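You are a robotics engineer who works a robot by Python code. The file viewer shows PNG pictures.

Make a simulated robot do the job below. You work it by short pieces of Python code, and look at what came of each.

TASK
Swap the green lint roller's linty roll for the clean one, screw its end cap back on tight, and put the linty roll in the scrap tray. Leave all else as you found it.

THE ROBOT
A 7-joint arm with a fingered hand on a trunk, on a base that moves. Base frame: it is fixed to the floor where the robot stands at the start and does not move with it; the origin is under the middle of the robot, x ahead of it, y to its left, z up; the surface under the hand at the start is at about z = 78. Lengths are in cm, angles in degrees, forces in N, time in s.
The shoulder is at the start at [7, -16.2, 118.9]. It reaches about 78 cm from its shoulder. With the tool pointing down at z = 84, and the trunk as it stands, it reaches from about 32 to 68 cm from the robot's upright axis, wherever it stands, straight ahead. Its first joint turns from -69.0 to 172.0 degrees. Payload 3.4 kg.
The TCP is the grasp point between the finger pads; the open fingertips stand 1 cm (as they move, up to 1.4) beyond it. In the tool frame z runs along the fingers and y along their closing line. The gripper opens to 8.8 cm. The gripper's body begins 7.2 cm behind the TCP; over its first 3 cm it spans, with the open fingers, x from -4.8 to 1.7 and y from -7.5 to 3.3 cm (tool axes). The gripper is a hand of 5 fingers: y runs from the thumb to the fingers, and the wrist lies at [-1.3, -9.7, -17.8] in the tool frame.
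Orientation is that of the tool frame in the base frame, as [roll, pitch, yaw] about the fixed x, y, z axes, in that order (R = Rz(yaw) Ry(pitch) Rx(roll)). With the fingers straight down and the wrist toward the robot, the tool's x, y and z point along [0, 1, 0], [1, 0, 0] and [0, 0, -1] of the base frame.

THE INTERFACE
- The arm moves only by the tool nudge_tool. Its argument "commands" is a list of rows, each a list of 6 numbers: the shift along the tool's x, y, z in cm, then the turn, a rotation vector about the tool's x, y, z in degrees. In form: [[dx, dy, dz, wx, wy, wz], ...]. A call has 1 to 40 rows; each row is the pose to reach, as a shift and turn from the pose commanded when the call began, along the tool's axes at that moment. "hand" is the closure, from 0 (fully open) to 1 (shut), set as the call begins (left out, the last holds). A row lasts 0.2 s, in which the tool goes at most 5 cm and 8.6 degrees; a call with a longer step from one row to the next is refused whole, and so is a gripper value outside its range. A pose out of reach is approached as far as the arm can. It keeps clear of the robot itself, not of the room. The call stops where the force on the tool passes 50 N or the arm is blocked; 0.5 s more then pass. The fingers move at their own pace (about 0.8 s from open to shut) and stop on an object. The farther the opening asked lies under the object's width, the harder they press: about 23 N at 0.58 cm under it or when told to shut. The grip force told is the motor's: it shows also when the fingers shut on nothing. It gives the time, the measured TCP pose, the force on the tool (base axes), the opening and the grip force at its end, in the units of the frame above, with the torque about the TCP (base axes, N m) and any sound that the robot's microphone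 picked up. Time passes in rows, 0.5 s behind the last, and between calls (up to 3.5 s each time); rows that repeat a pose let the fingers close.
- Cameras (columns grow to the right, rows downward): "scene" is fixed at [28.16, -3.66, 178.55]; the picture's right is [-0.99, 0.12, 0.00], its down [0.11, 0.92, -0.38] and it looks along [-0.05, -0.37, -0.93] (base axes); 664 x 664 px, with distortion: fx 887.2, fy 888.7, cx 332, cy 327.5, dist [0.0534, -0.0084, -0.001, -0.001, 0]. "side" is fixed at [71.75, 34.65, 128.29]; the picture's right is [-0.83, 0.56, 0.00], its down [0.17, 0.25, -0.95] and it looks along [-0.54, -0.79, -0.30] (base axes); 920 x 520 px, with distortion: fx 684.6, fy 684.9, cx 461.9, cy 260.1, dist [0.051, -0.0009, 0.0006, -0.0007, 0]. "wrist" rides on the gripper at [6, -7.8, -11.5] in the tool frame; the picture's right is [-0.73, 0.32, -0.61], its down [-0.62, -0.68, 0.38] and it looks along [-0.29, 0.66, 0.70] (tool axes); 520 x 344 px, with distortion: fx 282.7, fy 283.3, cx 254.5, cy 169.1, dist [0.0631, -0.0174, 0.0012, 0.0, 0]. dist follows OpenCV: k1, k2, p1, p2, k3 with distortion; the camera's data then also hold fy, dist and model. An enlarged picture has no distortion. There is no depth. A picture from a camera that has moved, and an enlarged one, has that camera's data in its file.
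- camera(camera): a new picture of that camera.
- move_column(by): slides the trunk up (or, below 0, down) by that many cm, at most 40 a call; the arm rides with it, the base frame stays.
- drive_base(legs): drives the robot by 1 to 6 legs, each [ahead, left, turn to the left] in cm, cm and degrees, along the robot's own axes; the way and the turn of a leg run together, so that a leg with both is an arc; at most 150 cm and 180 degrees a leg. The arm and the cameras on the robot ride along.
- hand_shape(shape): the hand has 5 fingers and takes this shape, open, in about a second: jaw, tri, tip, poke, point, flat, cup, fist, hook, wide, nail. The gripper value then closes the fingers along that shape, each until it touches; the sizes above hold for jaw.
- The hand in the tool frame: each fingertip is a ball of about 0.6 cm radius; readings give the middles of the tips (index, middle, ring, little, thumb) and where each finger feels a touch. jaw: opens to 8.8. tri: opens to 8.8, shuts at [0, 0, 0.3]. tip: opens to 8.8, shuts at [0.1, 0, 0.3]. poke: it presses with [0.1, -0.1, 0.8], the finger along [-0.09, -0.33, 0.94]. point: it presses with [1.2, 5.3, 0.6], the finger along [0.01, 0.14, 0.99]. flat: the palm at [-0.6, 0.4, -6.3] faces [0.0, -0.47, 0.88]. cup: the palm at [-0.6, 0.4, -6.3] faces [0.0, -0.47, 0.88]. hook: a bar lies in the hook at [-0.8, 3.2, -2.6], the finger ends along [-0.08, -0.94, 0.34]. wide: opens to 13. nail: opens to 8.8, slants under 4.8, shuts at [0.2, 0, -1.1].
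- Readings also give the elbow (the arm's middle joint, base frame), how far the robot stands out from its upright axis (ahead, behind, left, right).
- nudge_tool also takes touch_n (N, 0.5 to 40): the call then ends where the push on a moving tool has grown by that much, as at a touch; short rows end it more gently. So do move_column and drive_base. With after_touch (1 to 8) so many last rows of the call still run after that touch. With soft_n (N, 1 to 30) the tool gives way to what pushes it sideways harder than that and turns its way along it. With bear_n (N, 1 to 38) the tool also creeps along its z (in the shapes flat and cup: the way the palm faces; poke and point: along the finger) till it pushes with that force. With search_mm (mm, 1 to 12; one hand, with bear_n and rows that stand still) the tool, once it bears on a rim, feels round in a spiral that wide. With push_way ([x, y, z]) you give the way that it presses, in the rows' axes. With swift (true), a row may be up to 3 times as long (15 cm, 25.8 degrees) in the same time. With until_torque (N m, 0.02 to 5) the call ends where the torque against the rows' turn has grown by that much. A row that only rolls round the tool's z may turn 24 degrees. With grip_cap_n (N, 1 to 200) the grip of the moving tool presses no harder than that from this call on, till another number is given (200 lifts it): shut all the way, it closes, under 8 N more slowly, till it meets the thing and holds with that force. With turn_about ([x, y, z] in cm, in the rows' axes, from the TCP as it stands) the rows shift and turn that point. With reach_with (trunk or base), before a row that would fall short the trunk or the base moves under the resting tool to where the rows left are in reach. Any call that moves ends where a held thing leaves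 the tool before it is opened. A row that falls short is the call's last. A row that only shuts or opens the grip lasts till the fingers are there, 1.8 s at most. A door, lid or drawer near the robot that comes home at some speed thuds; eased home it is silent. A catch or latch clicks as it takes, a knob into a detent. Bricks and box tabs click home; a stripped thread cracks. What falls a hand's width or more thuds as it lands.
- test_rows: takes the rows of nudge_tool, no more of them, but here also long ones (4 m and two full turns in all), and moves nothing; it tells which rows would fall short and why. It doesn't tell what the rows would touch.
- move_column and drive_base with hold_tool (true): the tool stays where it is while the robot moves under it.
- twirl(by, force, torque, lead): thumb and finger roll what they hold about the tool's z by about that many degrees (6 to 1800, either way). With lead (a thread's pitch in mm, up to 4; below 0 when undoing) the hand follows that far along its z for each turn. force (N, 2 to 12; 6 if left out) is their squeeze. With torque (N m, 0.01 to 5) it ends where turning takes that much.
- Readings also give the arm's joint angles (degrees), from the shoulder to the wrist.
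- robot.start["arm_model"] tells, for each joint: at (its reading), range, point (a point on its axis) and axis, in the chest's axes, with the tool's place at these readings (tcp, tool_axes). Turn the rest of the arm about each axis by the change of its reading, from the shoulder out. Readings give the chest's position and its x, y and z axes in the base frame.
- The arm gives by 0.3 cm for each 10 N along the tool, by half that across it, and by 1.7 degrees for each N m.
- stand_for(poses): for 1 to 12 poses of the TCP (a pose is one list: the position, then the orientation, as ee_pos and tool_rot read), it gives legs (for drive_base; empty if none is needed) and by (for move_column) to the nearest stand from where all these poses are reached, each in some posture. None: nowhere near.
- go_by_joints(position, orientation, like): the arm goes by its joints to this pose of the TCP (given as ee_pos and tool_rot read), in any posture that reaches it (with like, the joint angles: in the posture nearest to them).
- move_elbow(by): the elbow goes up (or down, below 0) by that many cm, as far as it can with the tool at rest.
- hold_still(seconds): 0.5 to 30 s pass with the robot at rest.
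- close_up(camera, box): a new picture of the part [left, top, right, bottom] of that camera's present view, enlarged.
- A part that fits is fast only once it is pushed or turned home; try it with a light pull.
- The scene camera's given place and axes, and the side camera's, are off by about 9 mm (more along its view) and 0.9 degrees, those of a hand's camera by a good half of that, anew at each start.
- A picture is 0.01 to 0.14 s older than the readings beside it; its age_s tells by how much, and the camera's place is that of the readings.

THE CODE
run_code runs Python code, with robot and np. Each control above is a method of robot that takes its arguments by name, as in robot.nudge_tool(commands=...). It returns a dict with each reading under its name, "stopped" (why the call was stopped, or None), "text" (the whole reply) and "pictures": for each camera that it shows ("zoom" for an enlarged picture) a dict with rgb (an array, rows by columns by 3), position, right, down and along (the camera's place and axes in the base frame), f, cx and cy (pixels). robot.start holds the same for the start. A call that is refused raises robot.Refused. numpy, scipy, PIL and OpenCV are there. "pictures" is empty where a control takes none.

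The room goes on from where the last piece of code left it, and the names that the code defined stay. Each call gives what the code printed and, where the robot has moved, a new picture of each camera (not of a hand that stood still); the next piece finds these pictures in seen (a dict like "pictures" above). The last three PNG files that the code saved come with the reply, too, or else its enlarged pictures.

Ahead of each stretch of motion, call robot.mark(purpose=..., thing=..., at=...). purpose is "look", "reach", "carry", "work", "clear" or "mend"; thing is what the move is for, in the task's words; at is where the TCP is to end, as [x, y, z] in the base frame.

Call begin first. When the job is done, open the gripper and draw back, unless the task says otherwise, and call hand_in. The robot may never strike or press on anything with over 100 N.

Request:
begin()

```text
The code runs in /workdir/runs/start0.
t: 0.0
ee_pos: [31.78, -44.63, 123.14]
tool_rot: [-179.9, 0.0, 90.1]
force: [-0.3, 0.6, -0.4]
moment: [0.02, -0.01, 0.01]
opening: 8.77
finger_force: 0.1
shape: jaw
fingertips: [[0.44, 4.89, 0.26], [-0.93, 5.03, 0.3], [-2.37, 5.02, 0.0], [-3.57, 4.85, -1.63], [0.03, -4.98, 0.06]]
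joint angles: [49.0, 118.1, -22.5, 103.9, 115.2, -75.8, 2.1]
elbow: [-1.88, -43.59, 129.56]
trunk travel left (down, up): [-67.5, 26.5]
robot x, y, heading: [0.3, -0.03, -0.1]
stands out: [38.1, 26.1, 26.1, 52.4]
chest position: [0.04, -0.33, 118.87]
chest axes: [[1.0, 0.0, 0.0005], [0.0, 1.0, 0.0025], [-0.0005, -0.0025, 1.0]]
at 0 s; pictures: scene, wrist, side
```

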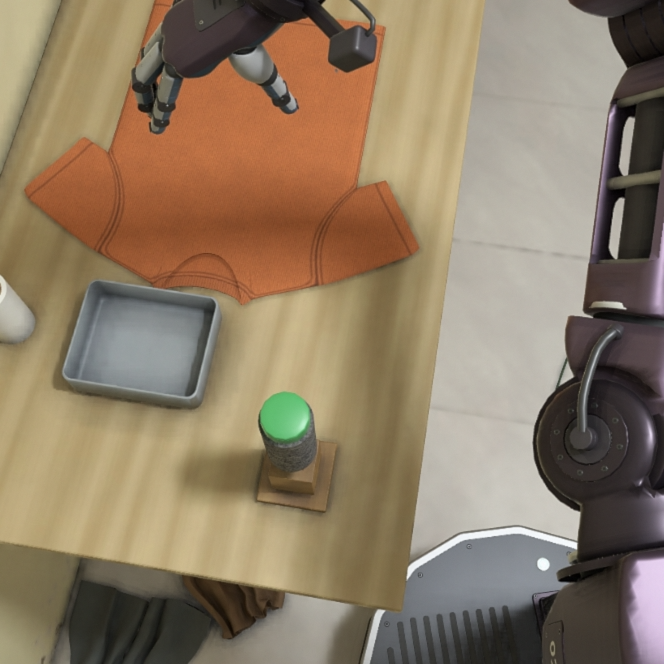

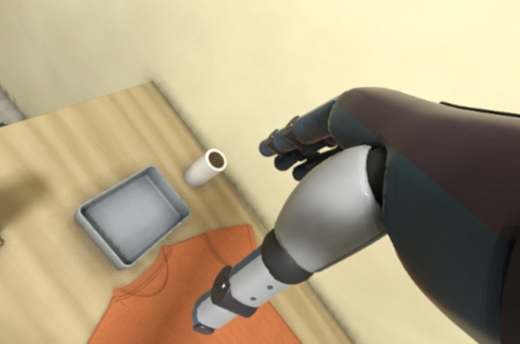

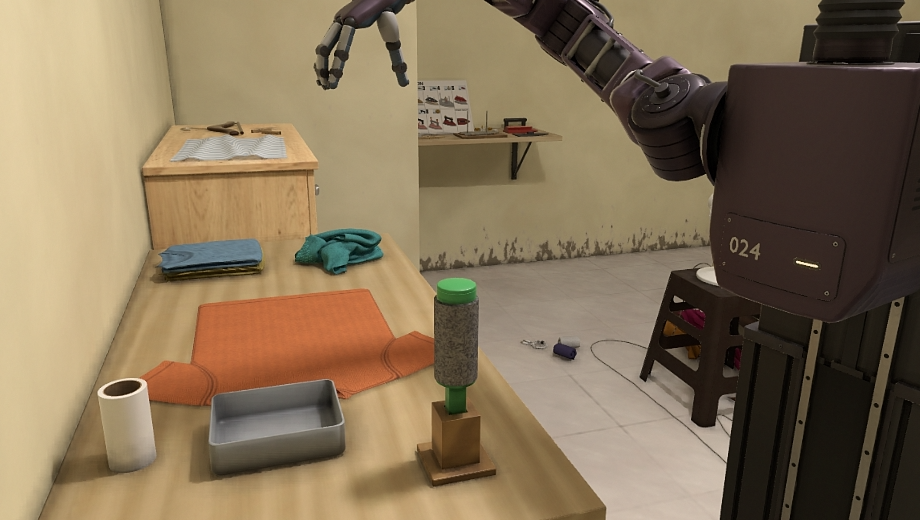

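```python
print({k:v for k,v in robot.start.items() if k not in('pictures','text')})
for k,p in robot.start['pictures'].items():
    print(k,{a:b for a,b in p.items() if a!='rgb'})
z1=robot.close_up(camera='side',box=[350,260,580,500])
z2=robot.close_up(camera='scene',box=[220,380,360,520])
z3=robot.close_up(camera='side',box=[70,350,200,490])
for z in (z1,z2,z3):
    print({a:(b if a!='rgb' else b.shape) for a,b in z['pictures']['zoom'].items()})
```

```text
{'stopped': None, 't': 0.0, 'ee_pos': [31.78, -44.63, 123.14], 'tool_rot': [-179.9, 0.0, 90.1], 'force': [-0.3, 0.6, -0.4], 'moment': [0.02, -0.01, 0.01], 'opening': 8.77, 'finger_force': 0.1, 'shape': 'jaw', 'fingertips': [[0.44, 4.89, 0.26], [-0.93, 5.03, 0.3], [-2.37, 5.02, 0.0], [-3.57, 4.85, -1.63], [0.03, -4.98, 0.06]], 'joint angles': [49.0, 118.1, -22.5, 103.9, 115.2, -75.8, 2.1], 'elbow': [-1.88, -43.59, 129.56], 'trunk travel left (down, up)': [-67.5, 26.5], 'robot x, y, heading': [0.3, -0.03, -0.1], 'stands out': [38.1, 26.1, 26.1, 52.4], 'chest position': [0.04, -0.33, 118.87], 'chest axes': [[1.0, 0.0, 0.0005], [0.0, 1.0, 0.0025], [-0.0005, -0.0025, 1.0]], 'arm_model': {'at': [49.02, 118.11, -22.53, 103.87, 115.25, -75.84, 2.08], 'range': [[-66.0, 170.0], [-23.0, 147.0], [-147.0, 147.0], [2.0, 144.0], [-164.0, 164.0], [-81.0, 81.0], [-172.0, 172.0]], 'point': [[7.05, -9.21, 0.02], [7.05, -15.87, 0.04], [3.76, -24.04, 2.92], [-1.47, -43.61, 11.01], [5.83, -45.86, 15.43], [22.18, -45.2, 22.31], [25.49, -45.21, 17.91]], 'axis': [[0.0, -1.0, 0.0025], [-0.6562, -0.0019, -0.7546], [-0.3555, -0.8813, 0.3113], [-0.3635, 0.4372, 0.8226], [0.9212, 0.0373, 0.3872], [0.0296, -0.9992, 0.0257], [0.6014, -0.0027, -0.7989]], 'slides': [False, False, False, False, False, False, False], 'tcp': [31.86, -44.0, 4.52], 'tool_axes':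 [[-0.0006, 1.0, -0.0038], [1.0, 0.0006, -0.0005], [-0.0005, -0.0038, -1.0]]}}
scene {'position': array([ 28.16,  -3.66, 178.55]), 'right': array([-0.9928,  0.1198,  0.    ]), 'down': array([ 0.1109,  0.9195, -0.3771]), 'along': array([-0.0452, -0.3744, -0.9262]), 'f': 887.2, 'cx': 332.0, 'cy': 327.5, 'fy': 888.7, 'dist': array([ 0.0534, -0.0084, -0.001 , -0.001 ,  0.    ]), 'model': 'radial', 'age_s': 0.085}
wrist {'position': array([ 24.03, -38.72, 134.55]), 'right': array([ 0.3228, -0.7268,  0.6063]), 'down': array([-0.6809, -0.6233, -0.3845]), 'along': array([ 0.6574, -0.2888, -0.6961]), 'f': 282.7, 'cx': 254.5, 'cy': 169.1, 'fy': 283.3, 'dist': array([ 0.0631, -0.0174,  0.0012,  0.    ,  0.    ]), 'model': 'radial', 'age_s': 0.038}
side {'position': array([ 71.75,  34.65, 128.29]), 'right': array([-0.8266,  0.5628,  0.    ]), 'down': array([ 0.1706,  0.2505, -0.953 ]), 'along': array([-0.5364, -0.7877, -0.3031]), 'f': 684.6, 'cx': 461.9, 'cy': 260.1, 'fy': 684.9, 'dist': array([ 0.051 , -0.0009,  0.0006, -0.0007,  0.    ]), 'model': 'radial', 'age_s': 0.089}
{'position': array([ 71.75,  34.65, 128.29]), 'right': array([-0.8266,  0.5628,  0.    ]), 'down': array([ 0.1706,  0.2505, -0.953 ]), 'along': array([-0.5364, -0.7877, -0.3031]), 'f': 1486.9, 'cx': 453.1, 'cy': 0.1, 'age_s': 0.089, 'rgb': (518, 920, 3)}
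{'position': array([ 28.16,  -3.66, 178.55]), 'right': array([-0.9928,  0.1198,  0.    ]), 'down': array([ 0.1109,  0.9195, -0.3771]), 'along': array([-0.0452, -0.3744, -0.9262]), 'f': 4210.8, 'cx': 530.9, 'cy': -247.6, 'age_s': 0.085, 'rgb': (664, 664, 3)}
{'position': array([ 71.75,  34.65, 128.29]), 'right': array([-0.8266,  0.5628,  0.    ]), 'down': array([ 0.1706,  0.2505, -0.953 ]), 'along': array([-0.5364, -0.7877, -0.3031]), 'f': 2558.9, 'cx': 1661.9, 'cy': -329.5, 'age_s': 0.089, 'rgb': (518, 920, 3)}
at 0 s; pictures: 002_zoom.png, 003_zoom.png, 004_zoom.png
```

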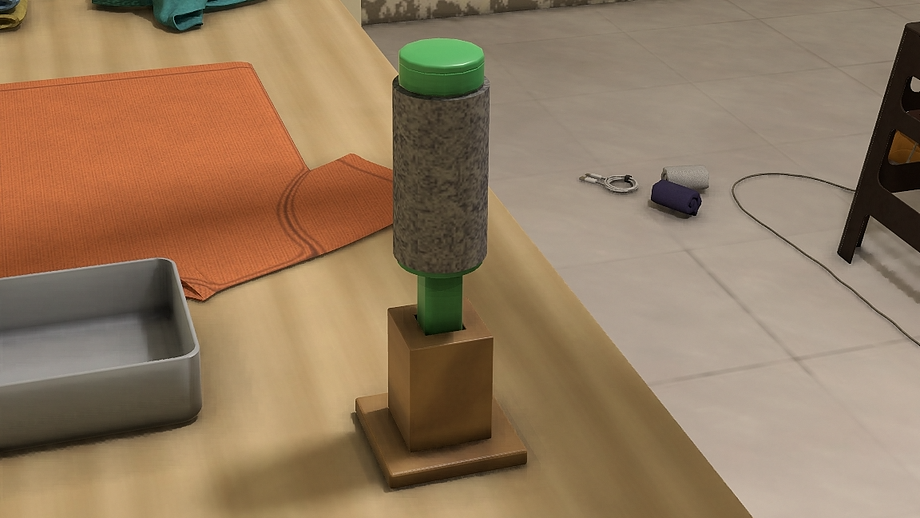

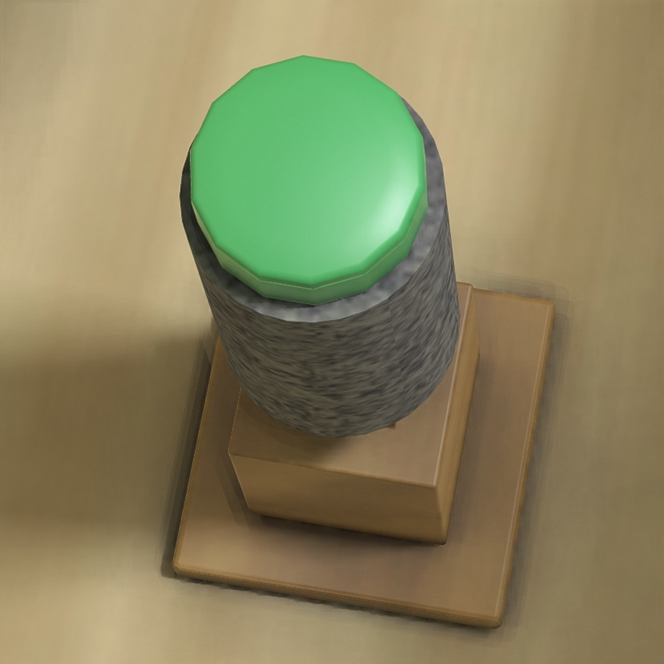

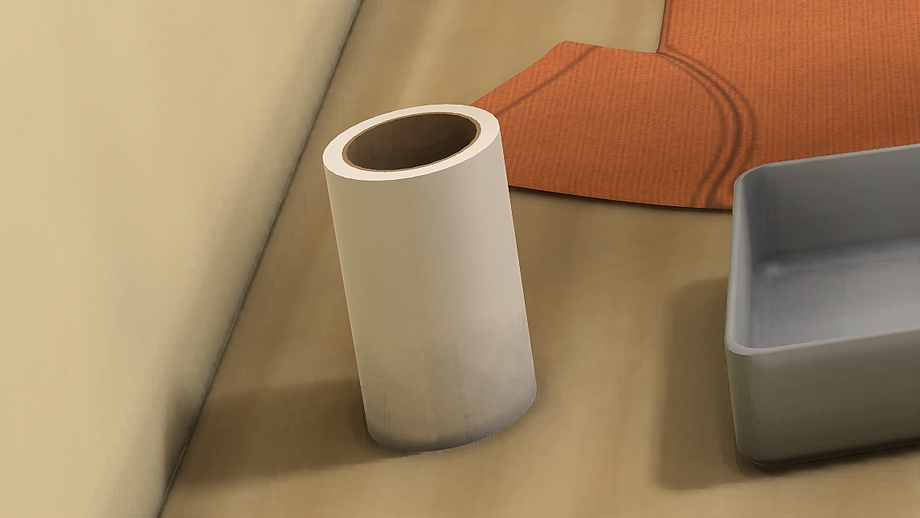

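```python
import cv2
from scipy.spatial.transform import Rotation as Rot
from PIL import Image
def ray(p,u,v):
    if 'dist' in p and p.get('dist') is not None:
        K=np.array([[p['f'],0,p['cx']],[0,p.get('fy',p['f']),p['cy']],[0,0,1]])
        x,y=cv2.undistortPoints(np.array([[[u,v]]],float),K,np.array(p['dist'],float))[0,0]
    else:
        x=(u-p['cx'])/p['f'];y=(v-p['cy'])/p.get('fy',p['f'])
    d=np.array(p['right'])*x+np.array(p['down'])*y+np.array(p['along'])
    return np.array(p['position'],float),d/np.linalg.norm(d)
def proj(p,X):
    X=np.atleast_2d(np.array(X,float))-p['position']
    c=np.stack([X@p['right'],X@p['down'],X@p['along']],1)
    K=np.array([[p['f'],0,p['cx']],[0,p.get('fy',p['f']),p['cy']],[0,0,1]])
    d=np.array(p.get('dist',np.zeros(5)),float)
    return cv2.projectPoints(c,np.zeros(3),np.zeros(3),K,d)[0][:,0]
def onz(p,u,v,z):
    o,d=ray(p,u,v);return o+d*(z-o[2])/d[2]
def tri(*obs):
    A=np.zeros((3,3));b=np.zeros(3);R=[]
    for p,u,v in obs:
        o,d=ray(p,u,v);M=np.eye(3)-np.outer(d,d);A+=M;b+=M@o;R.append((o,M))
    X=np.linalg.solve(A,b)
    return X.round(2),[round(float(np.linalg.norm(M@(X-o))),2) for o,M in R]
S0=robot.start['pictures']
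Z1,Z2,Z3=[z['pictures']['zoom'] for z in (z1,z2,z3)]
print('cap top',tri((Z1,441.5,52),(Z2,308,170)))
print('base corner -x +y top',tri((Z1,526,450),(Z2,499,620)))
print('base corner +x +y top',tri((Z1,390,475),(Z2,175,569)))
print('block corner -x +y top',tri((Z1,493,337),(Z2,436,486)))
print('block corner +x +y top',tri((Z1,410,349),(Z2,229,453)))
print('clean top',tri((Z3,412,142),(S0['wrist'],215.5,160)))
print('clean base', onz(Z3,452,412,78), onz(S0['scene'],12,323,78))
print('table corner',tri((S0['scene'],402,609),(S0['side'],605,508)))
print('index tip',tri((S0['scene'],157,128),(S0['side'],331,85)),'thumb',tri((S0['scene'],292,107),(S0['side'],405,82)))
for uv in [(93,281),(221,291),(198,402),(62,378)]:
    print(onz(S0['scene'],*uv,82.5))
for uv in [(210,392),(333,378),(344,424),(209,445)]:
    print(onz(S0['side'],*uv,82.5))
a=robot.close_up(camera='side',box=[300,20,440,100])
b=robot.close_up(camera='scene',box=[110,20,320,160])
c=robot.close_up(camera='side',box=[400,270,515,335])
```

```text
cap top (array([ 29.96, -27.07, 101.59]), [0.43, 0.43])
base corner -x +y top (array([ 27.1 , -22.59,  78.43]), [0.57, 0.57])
base corner +x +y top (array([ 34.71, -24.74,  78.52]), [0.67, 0.67])
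block corner -x +y top (array([ 28.21, -24.43,  85.14]), [0.51, 0.51])
block corner +x +y top (array([ 32.8 , -25.74,  85.26]), [0.58, 0.58])
clean top (array([ 62.98, -49.18,  88.33]), [0.59, 0.59])
clean base [ 63.40400178 -50.53774707  78.        ] [ 61.83555323 -49.54083845  78.        ]
table corner (array([ 19.89, -11.31,  76.89]), [0.48, 0.48])
index tip (array([ 36.77, -43.65, 123.14]), [0.45, 0.45]) thumb (array([ 26.54, -44.16, 123.27]), [0.3, 0.3])
[ 50.95841888 -51.79597897  82.5       ]
[ 35.99514367 -48.7004322   82.5       ]
[ 39.56718439 -35.29817692  82.5       ]
[ 54.66500969 -40.00982752  82.5       ]
[ 52.61286836 -54.60255576  82.5       ]
[ 37.18594231 -48.81184505  82.5       ]
[ 41.15056272 -36.58231417  82.5       ]
[ 56.22181568 -41.44996731  82.5       ]
at 0 s; pictures: 005_zoom.png, 006_zoom.png, 007_zoom.png
```

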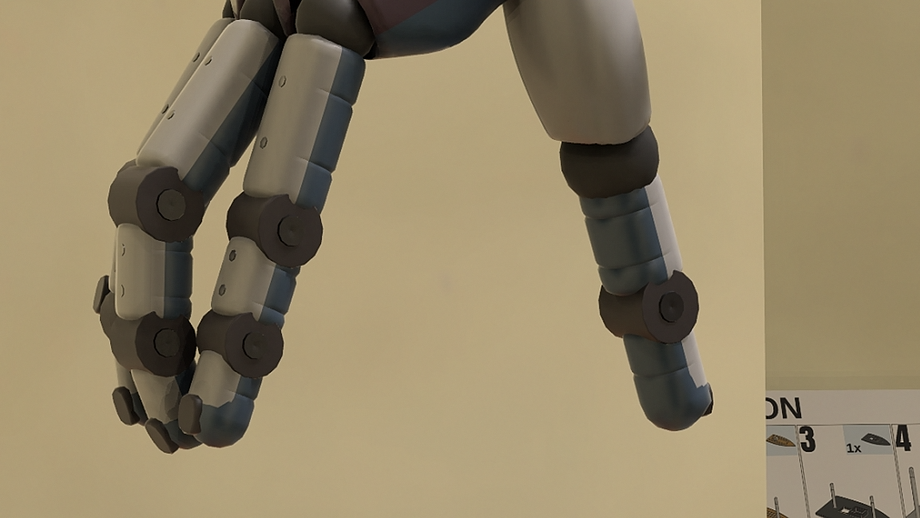

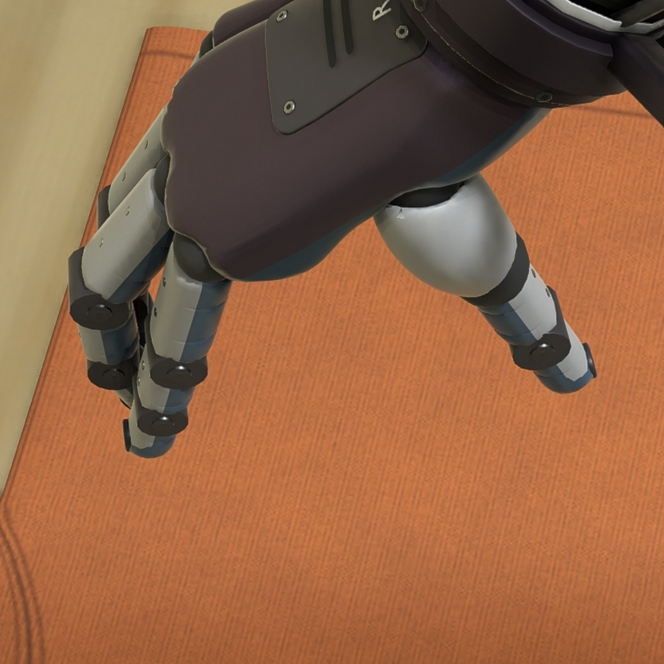

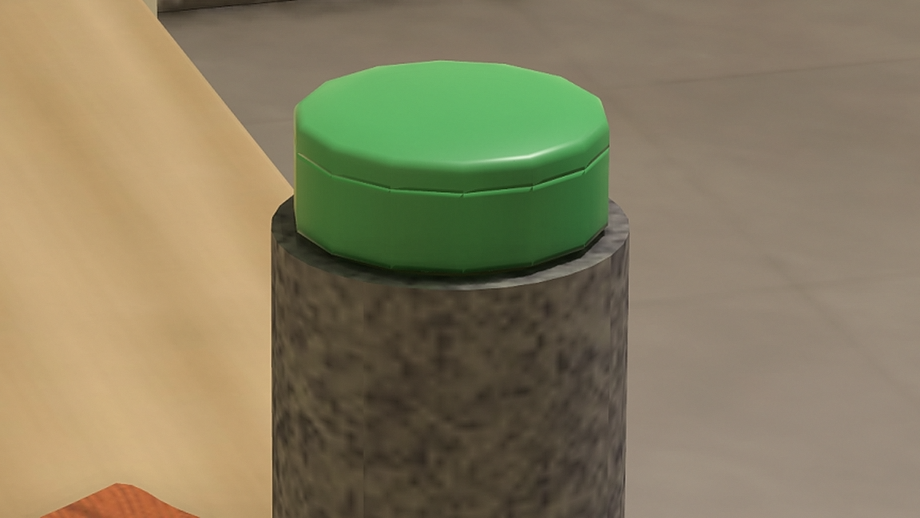

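```python
ZA,ZB,ZC=[z['pictures']['zoom'] for z in (a,b,c)]
d=robot.close_up(camera='scene',box=[0,230,230,460])
e=robot.close_up(camera='side',box=[130,330,400,490])
f=robot.close_up(camera='wrist',box=[60,110,290,280])
ZD,ZE,ZF=[z['pictures']['zoom'] for z in (d,e,f)]
```

```text
at 0 s; pictures: 008_zoom.png, 009_zoom.png, 010_zoom.png
```

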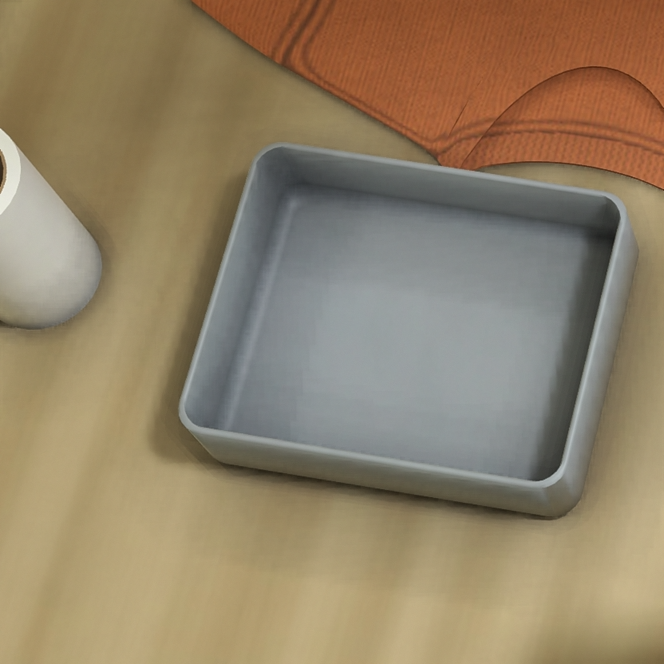

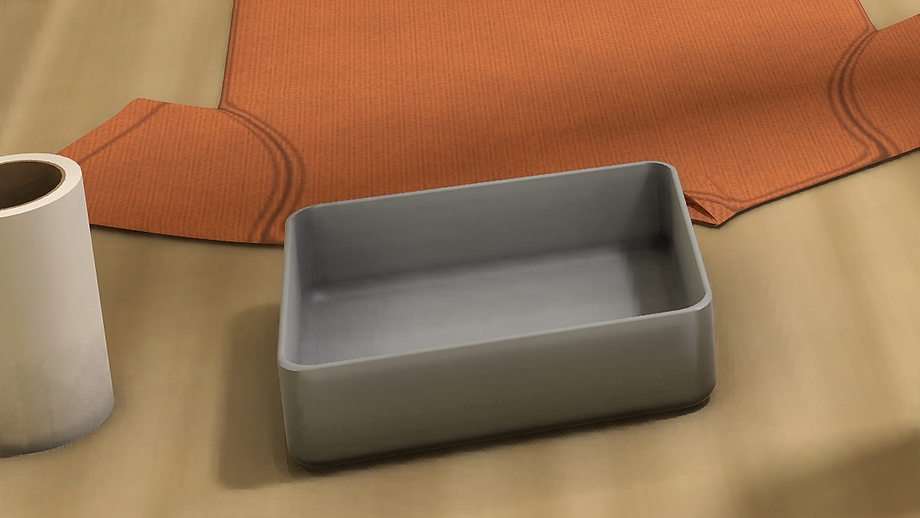

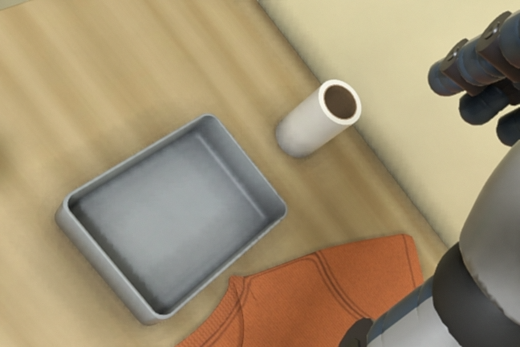

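```python
from scipy.optimize import least_squares
def RT(rpy): return Rot.from_euler('xyz',rpy,degrees=True).as_matrix()
def tips_base(r):
    return np.array(r['ee_pos'])+np.array(r['fingertips'])@RT(r['tool_rot']).T
tb=tips_base(robot.start)
SC,SD,WR=S0['scene'],S0['side'],S0['wrist']
R0=RT(robot.start['tool_rot'])
obs={
'cap':[('side',ZC,451,113),('scene',Z2,308,170)],
'b1':[('side',Z1,526,450),('scene',Z2,499,620)],
'b2':[('side',Z1,390,475),('scene',Z2,175,569)],
'k1':[('side',Z1,493,337),('scene',Z2,436,486)],
'k2':[('side',Z1,410,349),('scene',Z2,229,453)],
'T1':[('scene',ZD,266,149),('side',ZE,293,212),('wrist',ZF,286,210)],
'T2':[('scene',ZD,621,199),('side',ZE,667,164),('wrist',ZF,160,317)],
'T3':[('scene',ZD,555,482),('side',ZE,708,303),('wrist',ZF,65,203)],
'T4':[('scene',ZD,184,421),('side',ZE,286,366),('wrist',ZF,208,116)],
's1':[('scene',SC,84,137),('side',ZE,137,98),('wrist',ZF,412,234)],
's2':[('scene',SC,108,153),('side',ZE,219,108)],
's3':[('scene',SC,243,304),('side',ZE,718,226)],
's4':[('scene',ZB,147,28),('side',SD,198,305)],
's5':[('scene',SC,385,27),('side',SD,367,290)],
'clean':[('side',Z3,412,142),('wrist',ZF,340,102)],
'tc':[('scene',SC,402,609),('side',SD,605,508)],
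}
known=[(tb[0],[('side',ZA,222,415),('scene',ZB,151,436),('wrist',ZF,447,78)]),
       (tb[4],[('side',ZA,672,398),('scene',ZB,567,368),('wrist',WR,204,320)])]
CORR={k:np.zeros(6) for k in('scene','side','wrist')}
def fix(name,p,C=None):
    C=CORR if C is None else C
    c=C[name];q=dict(p)
    A=np.stack([p['right'],p['down'],p['along']],1)
    U,_,Vt=np.linalg.svd(A);A=U@Vt
    q['position']=np.array(p['position'])+A@c[:3]
    B=A@Rot.from_rotvec(np.radians(c[3:])).as_matrix()
    q['right'],q['down'],q['along']=B.T
    return q
def adjust(flat=('s1','s2','s3','s4','s5')):
    names=list(obs)
    X0=np.concatenate([tri(*[(p,u,v) for _,p,u,v in obs[n]])[0] for n in names])
    def res(x):
        C={'scene':x[:6],'side':x[6:12],'wrist':x[12:18]}
        r=list(x[:6]/[.5,.5,.8,.55,.55,.55])+list(x[6:12]/[.5,.5,.8,.55,.55,.55])+list(x[12:18]/[.3,.3,.45,.3,.3,.3])
        P=dict(zip(names,x[18:].reshape(-1,3)))
        def e(X,o,s):
            for c,p,u,v in o:
                sc=p['f']/S0[c]['f']
                r.extend((proj(fix(c,p,C),X)[0]-[u,v])/sc/s)
        for n in names: e(P[n],obs[n],0.7)
        for X,o in known: e(X,o,1.3)
        zs=np.array([P[n][2] for n in flat]); r.extend((zs-zs.mean())/0.2)
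        zs=np.array([P[n][2] for n in('T1','T2','T3','T4')]); r.extend((zs-zs.mean())/0.1)
        return np.array(r)
    s=least_squares(res,np.concatenate([np.zeros(18),X0]),loss='soft_l1')
    x=s.x
    CORR.update({'scene':x[:6],'side':x[6:12],'wrist':x[12:18]})
    print('cost',s.cost,{k:v.round(2) for k,v in CORR.items()})
    P=dict(zip(names,x[18:].reshape(-1,3)))
    for n in names: print(n,P[n].round(2))
    for X,o in known: print(X.round(2),[((proj(fix(c,p),X)[0]-[u,v])/(p['f']/S0[c]['f'])).round(1) for c,p,u,v in o])
    return P
P=adjust()
```

```text
cost 89.01874823960979 {'scene': array([ 0.19, -0.95, -0.01, -0.49, -0.48,  0.01]), 'side': array([-0.07,  0.21,  0.87,  0.11,  0.23, -0.96]), 'wrist': array([ 0.15,  0.26,  0.27, -0.35,  0.14, -0.04])}
cap [ 30.1  -27.1  101.65]
b1 [ 27.33 -22.19  79.21]
b2 [ 34.84 -24.32  79.19]
k1 [ 28.41 -24.15  85.67]
k2 [ 32.94 -25.45  85.72]
T1 [ 51.81 -51.97  82.48]
T2 [ 37.32 -47.72  82.54]
T3 [ 40.72 -36.16  82.56]
T4 [ 55.23 -40.44  82.5 ]
s1 [ 53.46 -74.92  78.62]
s2 [ 50.33 -72.24  78.46]
s3 [ 34.51 -48.68  78.3 ]
s4 [ 42.87 -97.18  78.51]
s5 [ 11.37 -88.12  78.42]
clean [ 62.51 -49.73  87.73]
tc [ 20.26 -11.    77.95]
[ 36.67 -44.18 122.87] [array([-0.3, -0.1]), array([ 0.2, -1. ]), array([-1.2,  3.7])]
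[ 26.8  -44.61 123.09] [array([ 1. , -0.8]), array([-0.1,  0.4]), array([ 0.5, -0.6])]
at 0 s; pictures: none, as the robot has not moved
```

```python
for n in obs:
    print(n,[((proj(fix(c,p),P[n])[0]-[u,v])/(p['f']/S0[c]['f'])).round(1).tolist() for c,p,u,v in obs[n]])
def rows_to(cur_p,cur_R,poses):
    out=[]
    for p,R in poses:
        out.append(list(cur_R.T@(np.array(p,float)-cur_p))+list(np.degrees(Rot.from_matrix(cur_R.T@R).as_rotvec())))
    return [[float(x) for x in r] for r in out]
def Rdown(yaw): return RT([180,0,yaw])
cp=np.array(robot.start['ee_pos']);cR=RT(robot.start['tool_rot'])
for sgn in (1,-1):
    poses=[([30.1,-27.1,106],Rdown(90))]+[([30.1,-27.1,101],Rdown(90+sgn*k)) for k in range(0,180,15)]
    r=robot.test_rows(commands=rows_to(cp,cR,poses));print(r['text'])
r=robot.test_rows(commands=rows_to(cp,cR,[([62.5,-49.7,100],Rdown(90)),([62.5,-49.7,85],Rdown(90))]));print(r['text'])
```

```text
cap [[0.1, 0.0], [-0.0, -0.0]]
b1 [[-0.1, -0.0], [0.0, 0.0]]
b2 [[0.3, 0.1], [-0.2, -0.2]]
k1 [[-0.2, -0.0], [0.2, 0.1]]
k2 [[0.1, 0.0], [-0.0, -0.0]]
T1 [[-0.3, -0.4], [0.6, -0.0], [-0.1, -0.6]]
T2 [[0.4, 1.1], [-0.9, -0.2], [0.3, 0.5]]
T3 [[0.2, -0.5], [-0.8, 0.4], [-1.5, -0.1]]
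T4 [[-0.1, -0.3], [0.6, 0.2], [0.4, -1.4]]
s1 [[-0.6, 0.4], [0.4, 0.4], [9.8, 41.4]]
s2 [[0.2, 0.1], [-0.3, -0.1]]
s3 [[0.1, 0.2], [-0.2, -0.4]]
s4 [[-0.0, -0.1], [0.1, 0.2]]
s5 [[-0.1, 0.0], [0.1, -0.1]]
clean [[-0.1, -0.1], [-0.1, 0.1]]
tc [[0.1, 0.1], [-0.1, -0.0]]
would fall short: row 1, 2, 3, 4, 11, 12, 13 (row 1: joint 4 at its end (1 is at the shoulder); short by 6.2 cm and 0.0 degrees; another posture of the arm reaches the last pose; with reach_with the robot looks for a place from which the rows are in reach)
fingertips at the last pose, as now bent (base frame): [[25.3, -26.2, 100.9], [25.6, -24.8, 100.8], [26.0, -23.4, 101.1], [26.5, -22.2, 102.7], [35.0, -28.3, 101.0]]
would fall short: row 1, 2, 3, 4, 5, 6, 7, 8, 9, 10, 11, 12, 13 (row 1: joint 4 at its end (1 is at the shoulder); short by 6.2 cm and 0.0 degrees; another posture of the arm reaches the last pose; with reach_with the robot looks for a place from which the rows are in reach)
fingertips at the last pose, as now bent (base frame): [[25.6, -28.7, 100.9], [25.1, -27.4, 100.8], [24.8, -26.0, 101.1], [24.6, -24.7, 102.7], [35.0, -25.7, 101.0]]
would fall short: row 1, 2 (row 1: joint 1 at its end (1 is at the shoulder); short by 3.0 cm and 0.0 degrees; no clear posture reaches the last pose from here; it does with the base 10.0 cm ahead and 0.0 to the left; with reach_with the robot looks for a place from which the rows are in reach)
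fingertips at the last pose, as now bent (base frame): [[67.5, -49.1, 84.9], [67.6, -50.5, 84.8], [67.6, -51.9, 85.1], [67.4, -53.2, 86.7], [57.6, -49.6, 85.0]]
at 0 s; pictures: scene, wrist, side
```

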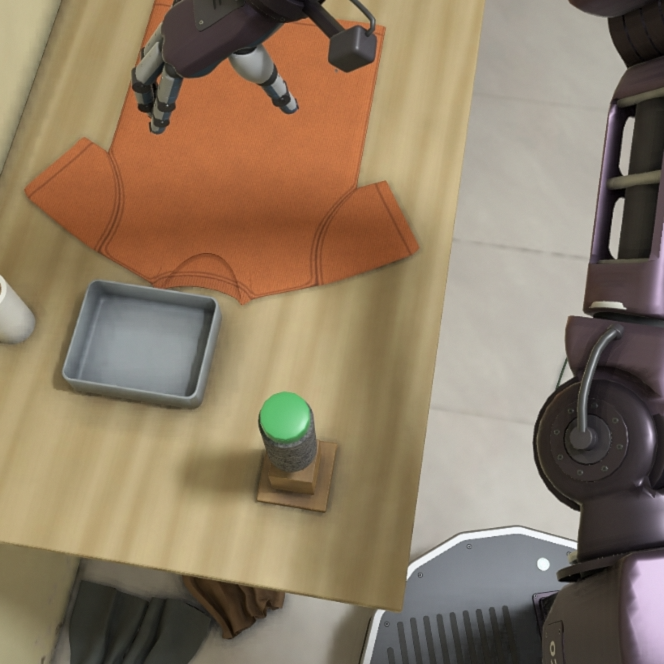

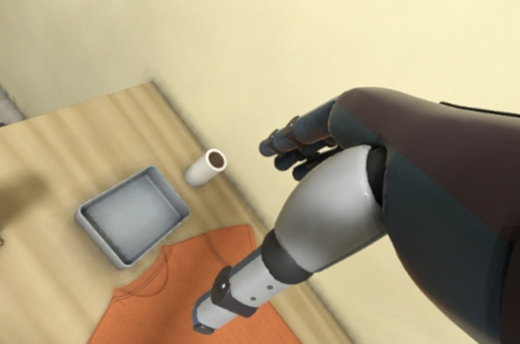

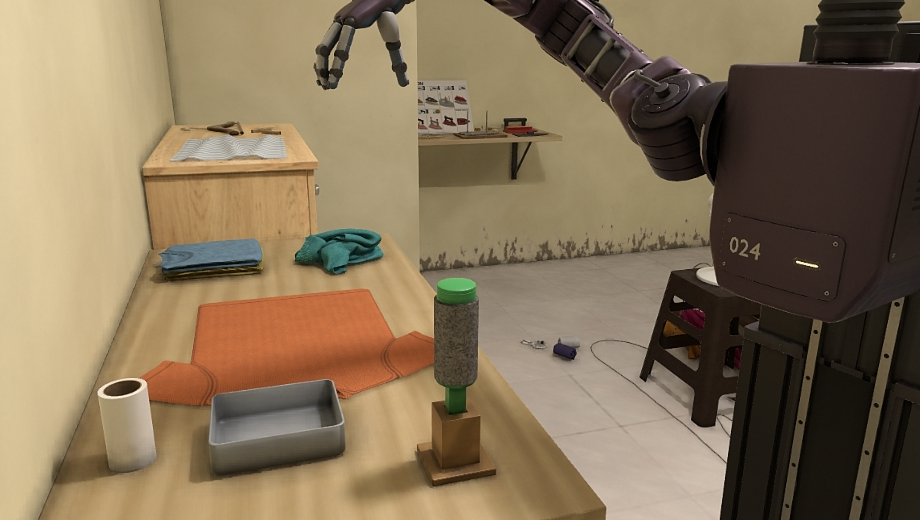

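```python
obs['s1']=[('scene',SC,84,137),('side',ZE,137,98)]
obs['s6']=[('scene',SC,24,188),('wrist',ZF,412,234)]
P=adjust(flat=('s1','s2','s3','s4','s5','s6'))
AM=robot.start['arm_model']
q0=np.array(AM['at']);QR=np.array(AM['range']);PT=np.array(AM['point']);AX=np.array(AM['axis']);AX/=np.linalg.norm(AX,axis=1)[:,None]
TA=np.array(AM['tool_axes']).T
def fk(q,full=False):
    R=np.eye(3);t=np.zeros(3);pts=[];axs=[]
    for i in range(7):
        pts.append(R@PT[i]+t);axs.append(R@AX[i])
        Ri=Rot.from_rotvec(AX[i]*np.radians(q[i]-q0[i])).as_matrix()
        t=t+R@(PT[i]-Ri@PT[i]);R=R@Ri
    p=R@np.array(AM['tcp'])+t
    return (p,R@TA,np.array(pts),np.array(axs)) if full else (p,R@TA)
def ik(p,R,qi,chest,head=0,iters=60):
    H=Rot.from_euler('z',head,degrees=True).as_matrix()
    p=H.T@(np.array(p,float)-chest);R=H.T@R
    q=np.array(qi,float)
    for it in range(iters):
        pp,RR,pts,axs=fk(q,True)
        e=np.concatenate([p-pp,20*Rot.from_matrix(R@RR.T).as_rotvec()])
        J=np.concatenate([np.cross(axs,pp-pts).T,20*axs.T])
        mid=QR.mean(1);half=(QR[:,1]-QR[:,0])/2
        s=(q-mid)/half
        g=-(s**7)*0.15
        Jp=J.T@np.linalg.inv(J@J.T+0.5*np.eye(6))
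        dq=Jp@e+(np.eye(7)-Jp@J)@g*(it<iters-10)
        n=np.abs(dq).max()
        if n>0.25:dq*=0.25/n
        q=np.clip(q+np.degrees(dq),QR[:,0],QR[:,1])
    return q,np.linalg.norm(e)
ch=np.array(robot.start['chest position'])
print(fk(q0)[0]+ch)
def sweep(p,chest,head=0,yaws=range(90,300,15),qi=q0):
    q=qi;out=[]
    for y in yaws:
        q,e=ik(p,Rdown(y),q,chest,head)
        out.append((y,round(e,2),q.round(0)))
    return out
for dz in (0,15,25):
    print('dz',dz)
    for o in sweep([30.1,-27.1,101],ch+[0,0,dz],yaws=range(30,300,20)): print(o)
```

```text
cost 16.168345779389686 {'scene': array([ 0.12, -0.7 , -0.12, -0.31, -0.43,  0.08]), 'side': array([-0.06,  0.23,  0.91,  0.14,  0.22, -0.92]), 'wrist': array([ 0.13,  0.38,  0.45, -0.27,  0.13, -0.02])}
cap [ 30.11 -27.08 101.67]
b1 [ 27.33 -22.23  79.22]
b2 [ 34.84 -24.37  79.2 ]
k1 [ 28.41 -24.17  85.7 ]
k2 [ 32.94 -25.47  85.74]
T1 [ 51.79 -52.04  82.51]
T2 [ 37.31 -47.77  82.57]
T3 [ 40.71 -36.21  82.59]
T4 [ 55.22 -40.51  82.52]
s1 [ 53.41 -75.28  78.53]
s2 [ 50.29 -72.44  78.44]
s3 [ 34.47 -48.78  78.29]
s4 [ 42.8  -97.51  78.48]
s5 [ 11.23 -88.39  78.38]
clean [ 62.49 -49.75  87.77]
tc [ 20.27 -11.03  77.98]
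s6 [ 61.21 -68.35  78.48]
[ 36.67 -44.18 122.87] [array([-0.4,  0.1]), array([ 0.4, -1. ]), array([-0.7,  2.1])]
[ 26.8  -44.61 123.09] [array([ 0.9, -0.6]), array([-0.2,  0.3]), array([ 0.3, -0.6])]
[ 31.9  -44.33 123.39]
dz 0
(30, np.float64(10.35), array([-23., 136.,   8., 144.,  65., -75., 155.]))
(50, np.float64(14.14), array([ -7., 128.,  -8., 144.,  51., -70., 133.]))
(70, np.float64(14.23), array([ 14., 122., -30., 144.,  44., -58., 105.]))
(90, np.float64(10.53), array([ 25., 122., -43., 144.,  45., -40.,  78.]))
(110, np.float64(4.74), array([ 20., 125., -44., 144.,  56., -20.,  50.]))
(130, np.float64(0.0), array([ -0., 138., -39., 142.,  41.,   9.,  51.]))
(150, np.float64(0.0), array([ -2., 134., -35., 134.,   4.,  23.,  73.]))
(170, np.float64(0.0), array([ -2., 125., -27., 128., -20.,  39.,  83.]))
(190, np.float64(0.0), array([ -8., 119., -14., 122., -30.,  55.,  79.]))
(210, np.float64(0.0), array([-20., 122.,  -3., 118., -29.,  64.,  65.]))
(230, np.float64(0.0), array([-29., 129.,   3., 116., -30.,  69.,  49.]))
(250, np.float64(0.0), array([-33., 135.,   7., 117., -34.,  73.,  37.]))
(270, np.float64(0.0), array([-36., 139.,  11., 119., -41.,  76.,  27.]))
(290, np.float64(0.0), array([-37., 142.,  14., 123., -50.,  77.,  19.]))
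dz 15
(30, np.float64(8.4), array([  90.,   61., -137.,  144.,   32.,  -81.,  156.]))
(50, np.float64(3.89), array([  69.,   75., -117.,  144.,   14.,  -81.,  126.]))
(70, np.float64(2.49), array([ 48.,  85., -97., 144.,   6., -74., 104.]))
(90, np.float64(0.0), array([ 40.,  92., -89., 144.,   5., -52.,  87.]))
(110, np.float64(0.0), array([ 35.,  96., -82., 139.,  14., -31.,  64.]))
(130, np.float64(0.0), array([ 23.,  97., -68., 132.,  49., -17.,  17.]))
(150, np.float64(0.0), array([ 16.,  95., -56., 125., 101., -23., -48.]))
(170, np.float64(0.0), array([ 19.,  90., -53., 119., 113., -41., -73.]))
(190, np.float64(0.0), array([ 25.,  83., -52., 114., 113., -60., -87.]))
(210, np.float64(0.0), array([  49.,   78.,  -75.,  110.,  113.,  -72., -100.]))
(230, np.float64(0.0), array([  78.,   72., -107.,  108.,  114.,  -76., -114.]))
(250, np.float64(0.0), array([  90.,   65., -122.,  108.,  113.,  -79., -127.]))
(270, np.float64(0.0), array([  96.,   59., -131.,  111.,  109.,  -81., -137.]))
(290, np.float64(0.01), array([ 100.,   52., -137.,  115.,  103.,  -81., -146.]))
dz 25
(30, np.float64(6.83), array([  62.,   58., -124.,  129.,   19.,  -81.,  155.]))
(50, np.float64(2.04), array([ 33.,  67., -93., 130.,   1., -81., 125.]))
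(70, np.float64(0.0), array([ 23.,  73., -84., 129.,  -7., -68., 109.]))
(90, np.float64(0.0), array([ 20.,  78., -81., 127., -11., -48.,  96.]))
(110, np.float64(0.0), array([ 20.,  82., -79., 122.,  -9., -29.,  79.]))
(130, np.float64(0.0), array([ 30.,  83., -87., 117.,  16., -12.,  41.]))
(150, np.float64(0.0), array([  61.,   80., -116.,  110.,  112.,  -10.,  -65.]))
(170, np.float64(0.0), array([ 40.,  78., -87., 104., 117., -31., -86.]))
(190, np.float64(0.0), array([ 36.,  73., -77.,  99., 113., -49., -98.]))
(210, np.float64(0.0), array([  42.,   69.,  -81.,   96.,  110.,  -63., -110.]))
(230, np.float64(0.0), array([  57.,   64.,  -98.,   94.,  109.,  -69., -122.]))
(250, np.float64(0.0), array([  68.,   58., -112.,   94.,  106.,  -72., -133.]))
(270, np.float64(0.0), array([  74.,   53., -121.,   97.,  101.,  -75., -141.]))
(290, np.float64(0.0), array([  78.,   48., -128.,  101.,   94.,  -76., -149.]))
at 0 s; pictures: none, as the robot has not moved
```

```python
poses=[[30.1,-27.1,101,180,0,y] for y in (100,160,220,260)]+[[30.1,-27.1,114,180,0,160],[62.5,-49.75,86,180,0,90],[62.5,-49.75,100,180,0,90],[46,-44,88,180,0,90]]
r=robot.stand_for(poses=poses);print(r['text'])
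r=robot.stand_for(poses=poses[5:]);print(r['text'])
sd=fix('side',SD);sc=fix('scene',SC)
for n,uv in dict(stool1=(703,425),stool2=(643,380),junk=(565,355),cable=(600,350),cable2=(725,460)).items(): print(n,onz(sd,*uv,0))
for uv in [(280,600),(230,638),(185,578),(70,650)]: print(onz(sc,*uv,0),onz(sc,*uv,20))
g=robot.close_up(camera='scene',box=[160,440,420,664])
h=robot.close_up(camera='side',box=[480,220,920,520])
```

```text
legs: [[0.0, -30.0, 0.0]]
by: -10.0
legs: [[7.5, -15.0, 0.0]]
by: 0.0
stool1 [-122.29789423  -95.32769875    0.        ]
stool2 [-130.56064737 -130.01809762    0.        ]
junk [-119.64863238 -163.97217882    0.        ]
cable [-136.3056636  -159.59255323    0.        ]
cable2 [-1.10285043e+02 -7.78516929e+01  1.42108547e-14]
[ 37.43244439 -20.7053334    0.        ] [ 36.37445172 -18.86503277  20.        ]
[ 47.48623145 -15.04389355   0.        ] [ 45.30445329 -13.83641355  20.        ]
[ 55.37974723 -27.02026646   0.        ] [ 52.31565296 -24.47409948  20.        ]
[ 77.46995238 -16.70747062   0.        ] [ 71.93667394 -15.31404042  20.        ]
at 0 s; pictures: scene, wrist, side, 017_zoom.png, 018_zoom.png
```

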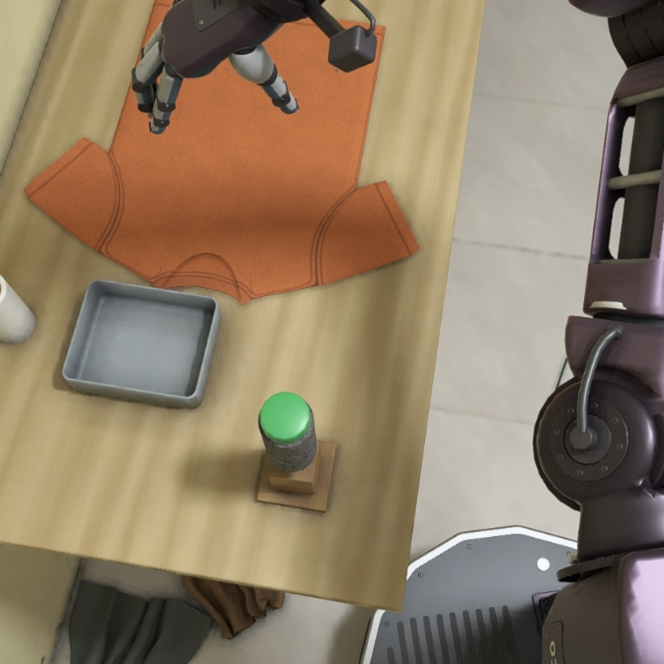

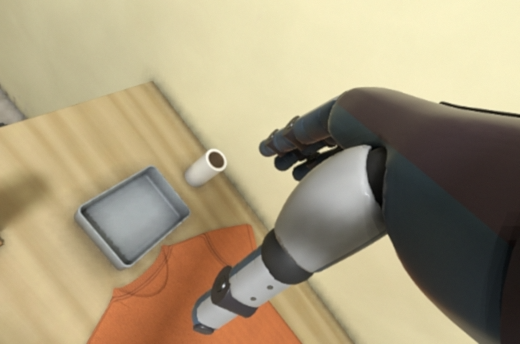

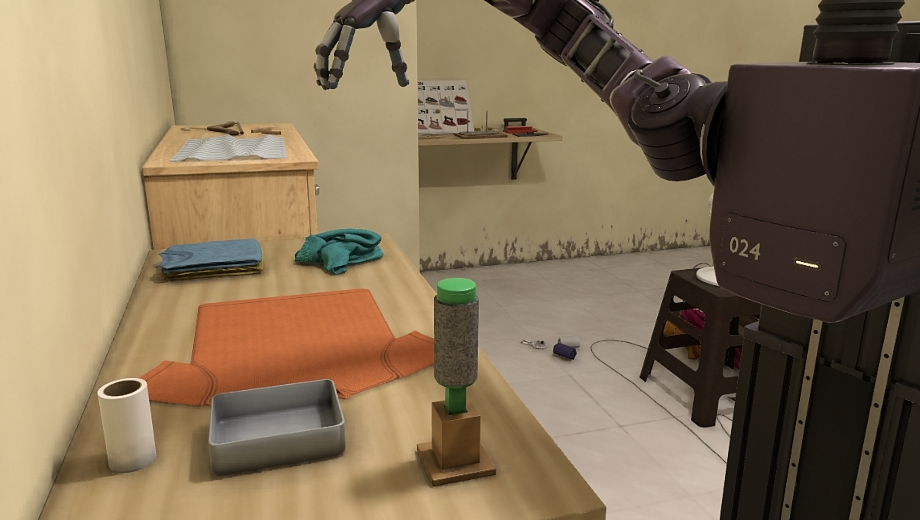

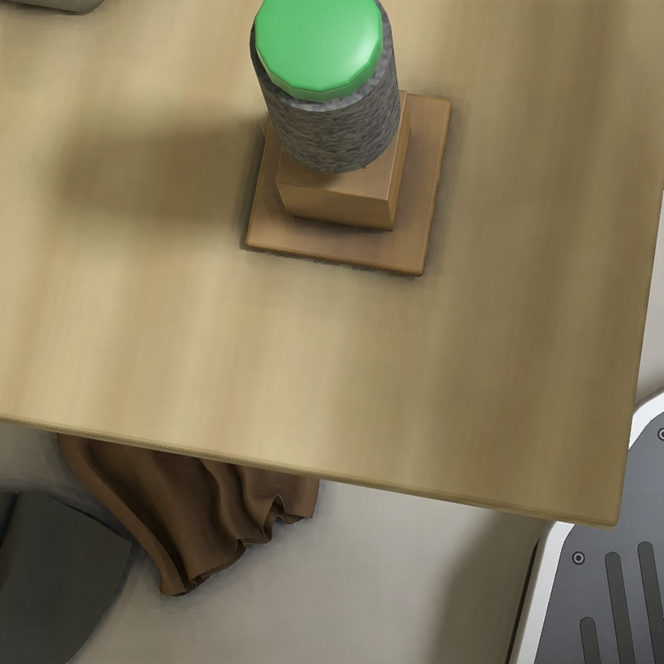

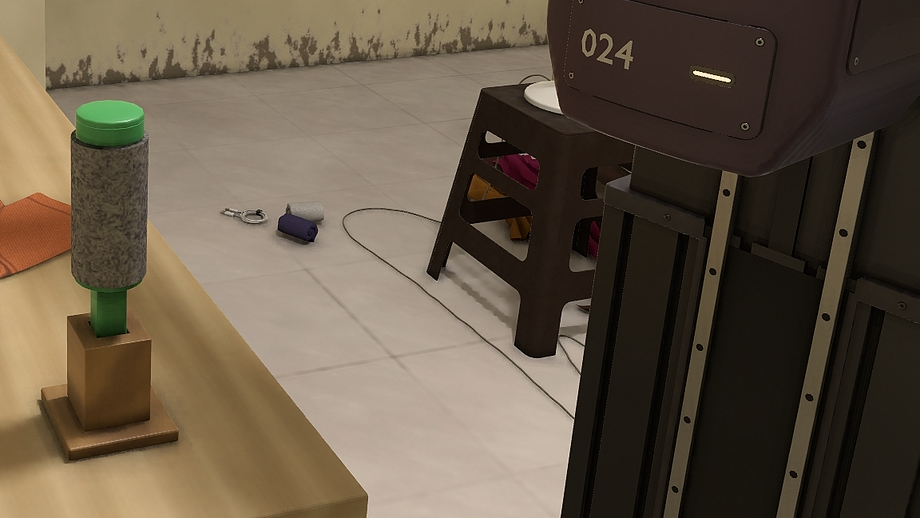

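```python
def armpts(q,chest,head):
    H=Rot.from_euler('z',head,degrees=True).as_matrix()
    p,R,pts,ax=fk(q,True)
    W=pts@H.T+chest
    return W[1],W[3],W[5]
def clear(q,chest,head,X=np.array([30.1,-27.1,101.6])):
    s,e,w=armpts(q,chest,head)
    L=np.concatenate([np.linspace(s,e,20),np.linspace(e,w,20)])
    return np.linalg.norm(L-X,axis=1).min()
qn=np.array([20,60,-50,80,20,0,0.])
for (bx,by,hd) in [(0,0,0),(-6,-32,0),(-8,-32,20),(-9,-32,35),(-6,-42,20),(-5,-45,30)]:
  for dz in (0,8):
    chest=np.array([bx,by,118.9+dz])
    print('--- stand',bx,by,hd,'dz',dz)
    for y in (75,90,110):
        for z in (86,):
            q,e=ik([62.5,-49.75,z],Rdown(y),qn,chest,hd,iters=120)
            print(' roll',y,z,round(e,2),q.round(0),'clear',round(clear(q,chest,hd),1))
    o=sweep([30.1,-27.1,101],chest,hd,yaws=range(30,330,15),qi=q0)
    print(' cap ok yaws',[y for y,e,q in o if e<0.1])
```

```text
--- stand 0 0 0 dz 0
 roll 75 86 1.45 [ 70.  37. -73.   7. 100. -40. -26.] clear 10.4
 roll 90 86 2.73 [  71.   40. -104.    8.  -34.   43.  130.] clear 10.4
 roll 110 86 4.84 [  76.   44. -126.   17.   -6.   49.  105.] clear 12.8
 cap ok yaws [135, 150, 165, 180, 195, 210, 225, 240, 255, 270, 285, 300, 315]
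--- stand 0 0 0 dz 8
 roll 75 86 5.5 [ 59.  32. -64.   2. 103. -33. -34.] clear 12.3
 roll 90 86 4.83 [  67.   40. -126.   16.   -4.   31.  121.] clear 15.3
 roll 110 86 7.32 [  69.   41. -134.   18.   11.   42.   96.] clear 16.4
 cap ok yaws [120, 135, 150, 165, 180, 195, 210]
--- stand -6 -32 0 dz 0
 roll 75 86 0.0 [ 59.  19. -50.  51.  26. -62.  42.] clear 27.0
 roll 90 86 0.0 [ 62.  23. -58.  50.  43. -53.  26.] clear 29.3
 roll 110 86 0.0 [ 68.  25. -72.  42.  75. -44.  -6.] clear 31.2
 cap ok yaws []
--- stand -6 -32 0 dz 8
 roll 75 86 0.0 [ 56.   8. -36.  28.  14. -45.  33.] clear 24.6
 roll 90 86 0.0 [ 58.  13. -50.  27.  41. -39.  13.] clear 26.8
 roll 110 86 1.3 [ 65.   8. -70.   4.  98. -35. -41.] clear 25.8
 cap ok yaws []
--- stand -8 -32 20 dz 0
 roll 75 86 0.0 [ 49.  47. -46.  65.  34. -62.  50.] clear 28.5
 roll 90 86 0.0 [ 50.  51. -49.  64.  46. -53.  32.] clear 30.3
 roll 110 86 0.0 [ 61.  54. -70.  57.  78. -40.   1.] clear 31.5
 cap ok yaws [150, 165, 180, 195, 210, 225, 240, 255]
--- stand -8 -32 20 dz 8
 roll 75 86 0.0 [ 39.  32. -20.  50.  16. -54.  35.] clear 25.2
 roll 90 86 0.0 [ 43.  40. -39.  48.  41. -44.  23.] clear 28.5
 roll 110 86 0.0 [ 55.  45. -70.  38.  89. -31. -16.] clear 30.8
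 cap ok yaws [135, 150, 165, 180, 195, 210, 225]
--- stand -9 -32 35 dz 0
 roll 75 86 0.0 [ 27.  65. -27.  71.  39. -59.  52.] clear 28.3
 roll 90 86 0.0 [ 24.  67. -25.  69.  51. -50.  33.] clear 29.0
 roll 110 86 0.0 [ 39.  73. -53.  61.  85. -36.  -1.] clear 29.7
 cap ok yaws [180, 195, 210, 225, 240, 255, 270, 285, 300]
--- stand -9 -32 35 dz 8
 roll 75 86 0.0 [ 22.  46.  -4.  57.  23. -54.  37.] clear 25.5
 roll 90 86 0.0 [ 23.  55. -20.  55.  45. -42.  24.] clear 28.6
 roll 110 86 0.0 [ 38.  63. -56.  45.  95. -29. -16.] clear 30.7
 cap ok yaws [165, 180, 195, 210, 225, 240, 255, 270, 285, 300]
--- stand -6 -42 20 dz 0
 roll 75 86 0.0 [ 56.  42. -61.  72.  32. -70.  67.] clear 31.0
 roll 90 86 0.0 [ 54.  45. -58.  73.  38. -61.  50.] clear 32.8
 roll 110 86 0.0 [ 56.  48. -62.  70.  55. -49.  23.] clear 35.7
 cap ok yaws []
--- stand -6 -42 20 dz 8
 roll 75 86 0.0 [ 37.  19. -13.  59.  -0. -63.  41.] clear 27.5
 roll 90 86 0.0 [ 40.  31. -33.  60.  23. -55.  36.] clear 31.3
 roll 110 86 0.0 [ 49.  40. -59.  56.  54. -39.  16.] clear 35.0
 cap ok yaws []
--- stand -5 -45 30 dz 0
 roll 75 86 0.0 [ 57.  56. -69.  82.  36. -70.  79.] clear 31.3
 roll 90 86 0.0 [ 47.  57. -55.  83.  37. -62.  60.] clear 33.0
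 roll 110 86 0.0 [ 43.  59. -50.  80.  50. -51.  32.] clear 36.1
 cap ok yaws [150, 165, 180, 195, 210, 225]
--- stand -5 -45 30 dz 8
 roll 75 86 0.0 [ 27.  19.   5.  70.  -6. -69.  37.] clear 27.3
 roll 90 86 0.0 [ 28.  40. -25.  71.  21. -59.  43.] clear 32.4
 roll 110 86 0.0 [ 35.  50. -43.  68.  45. -43.  25.] clear 35.8
 cap ok yaws []
at 0 s; pictures: none, as the robot has not moved
```

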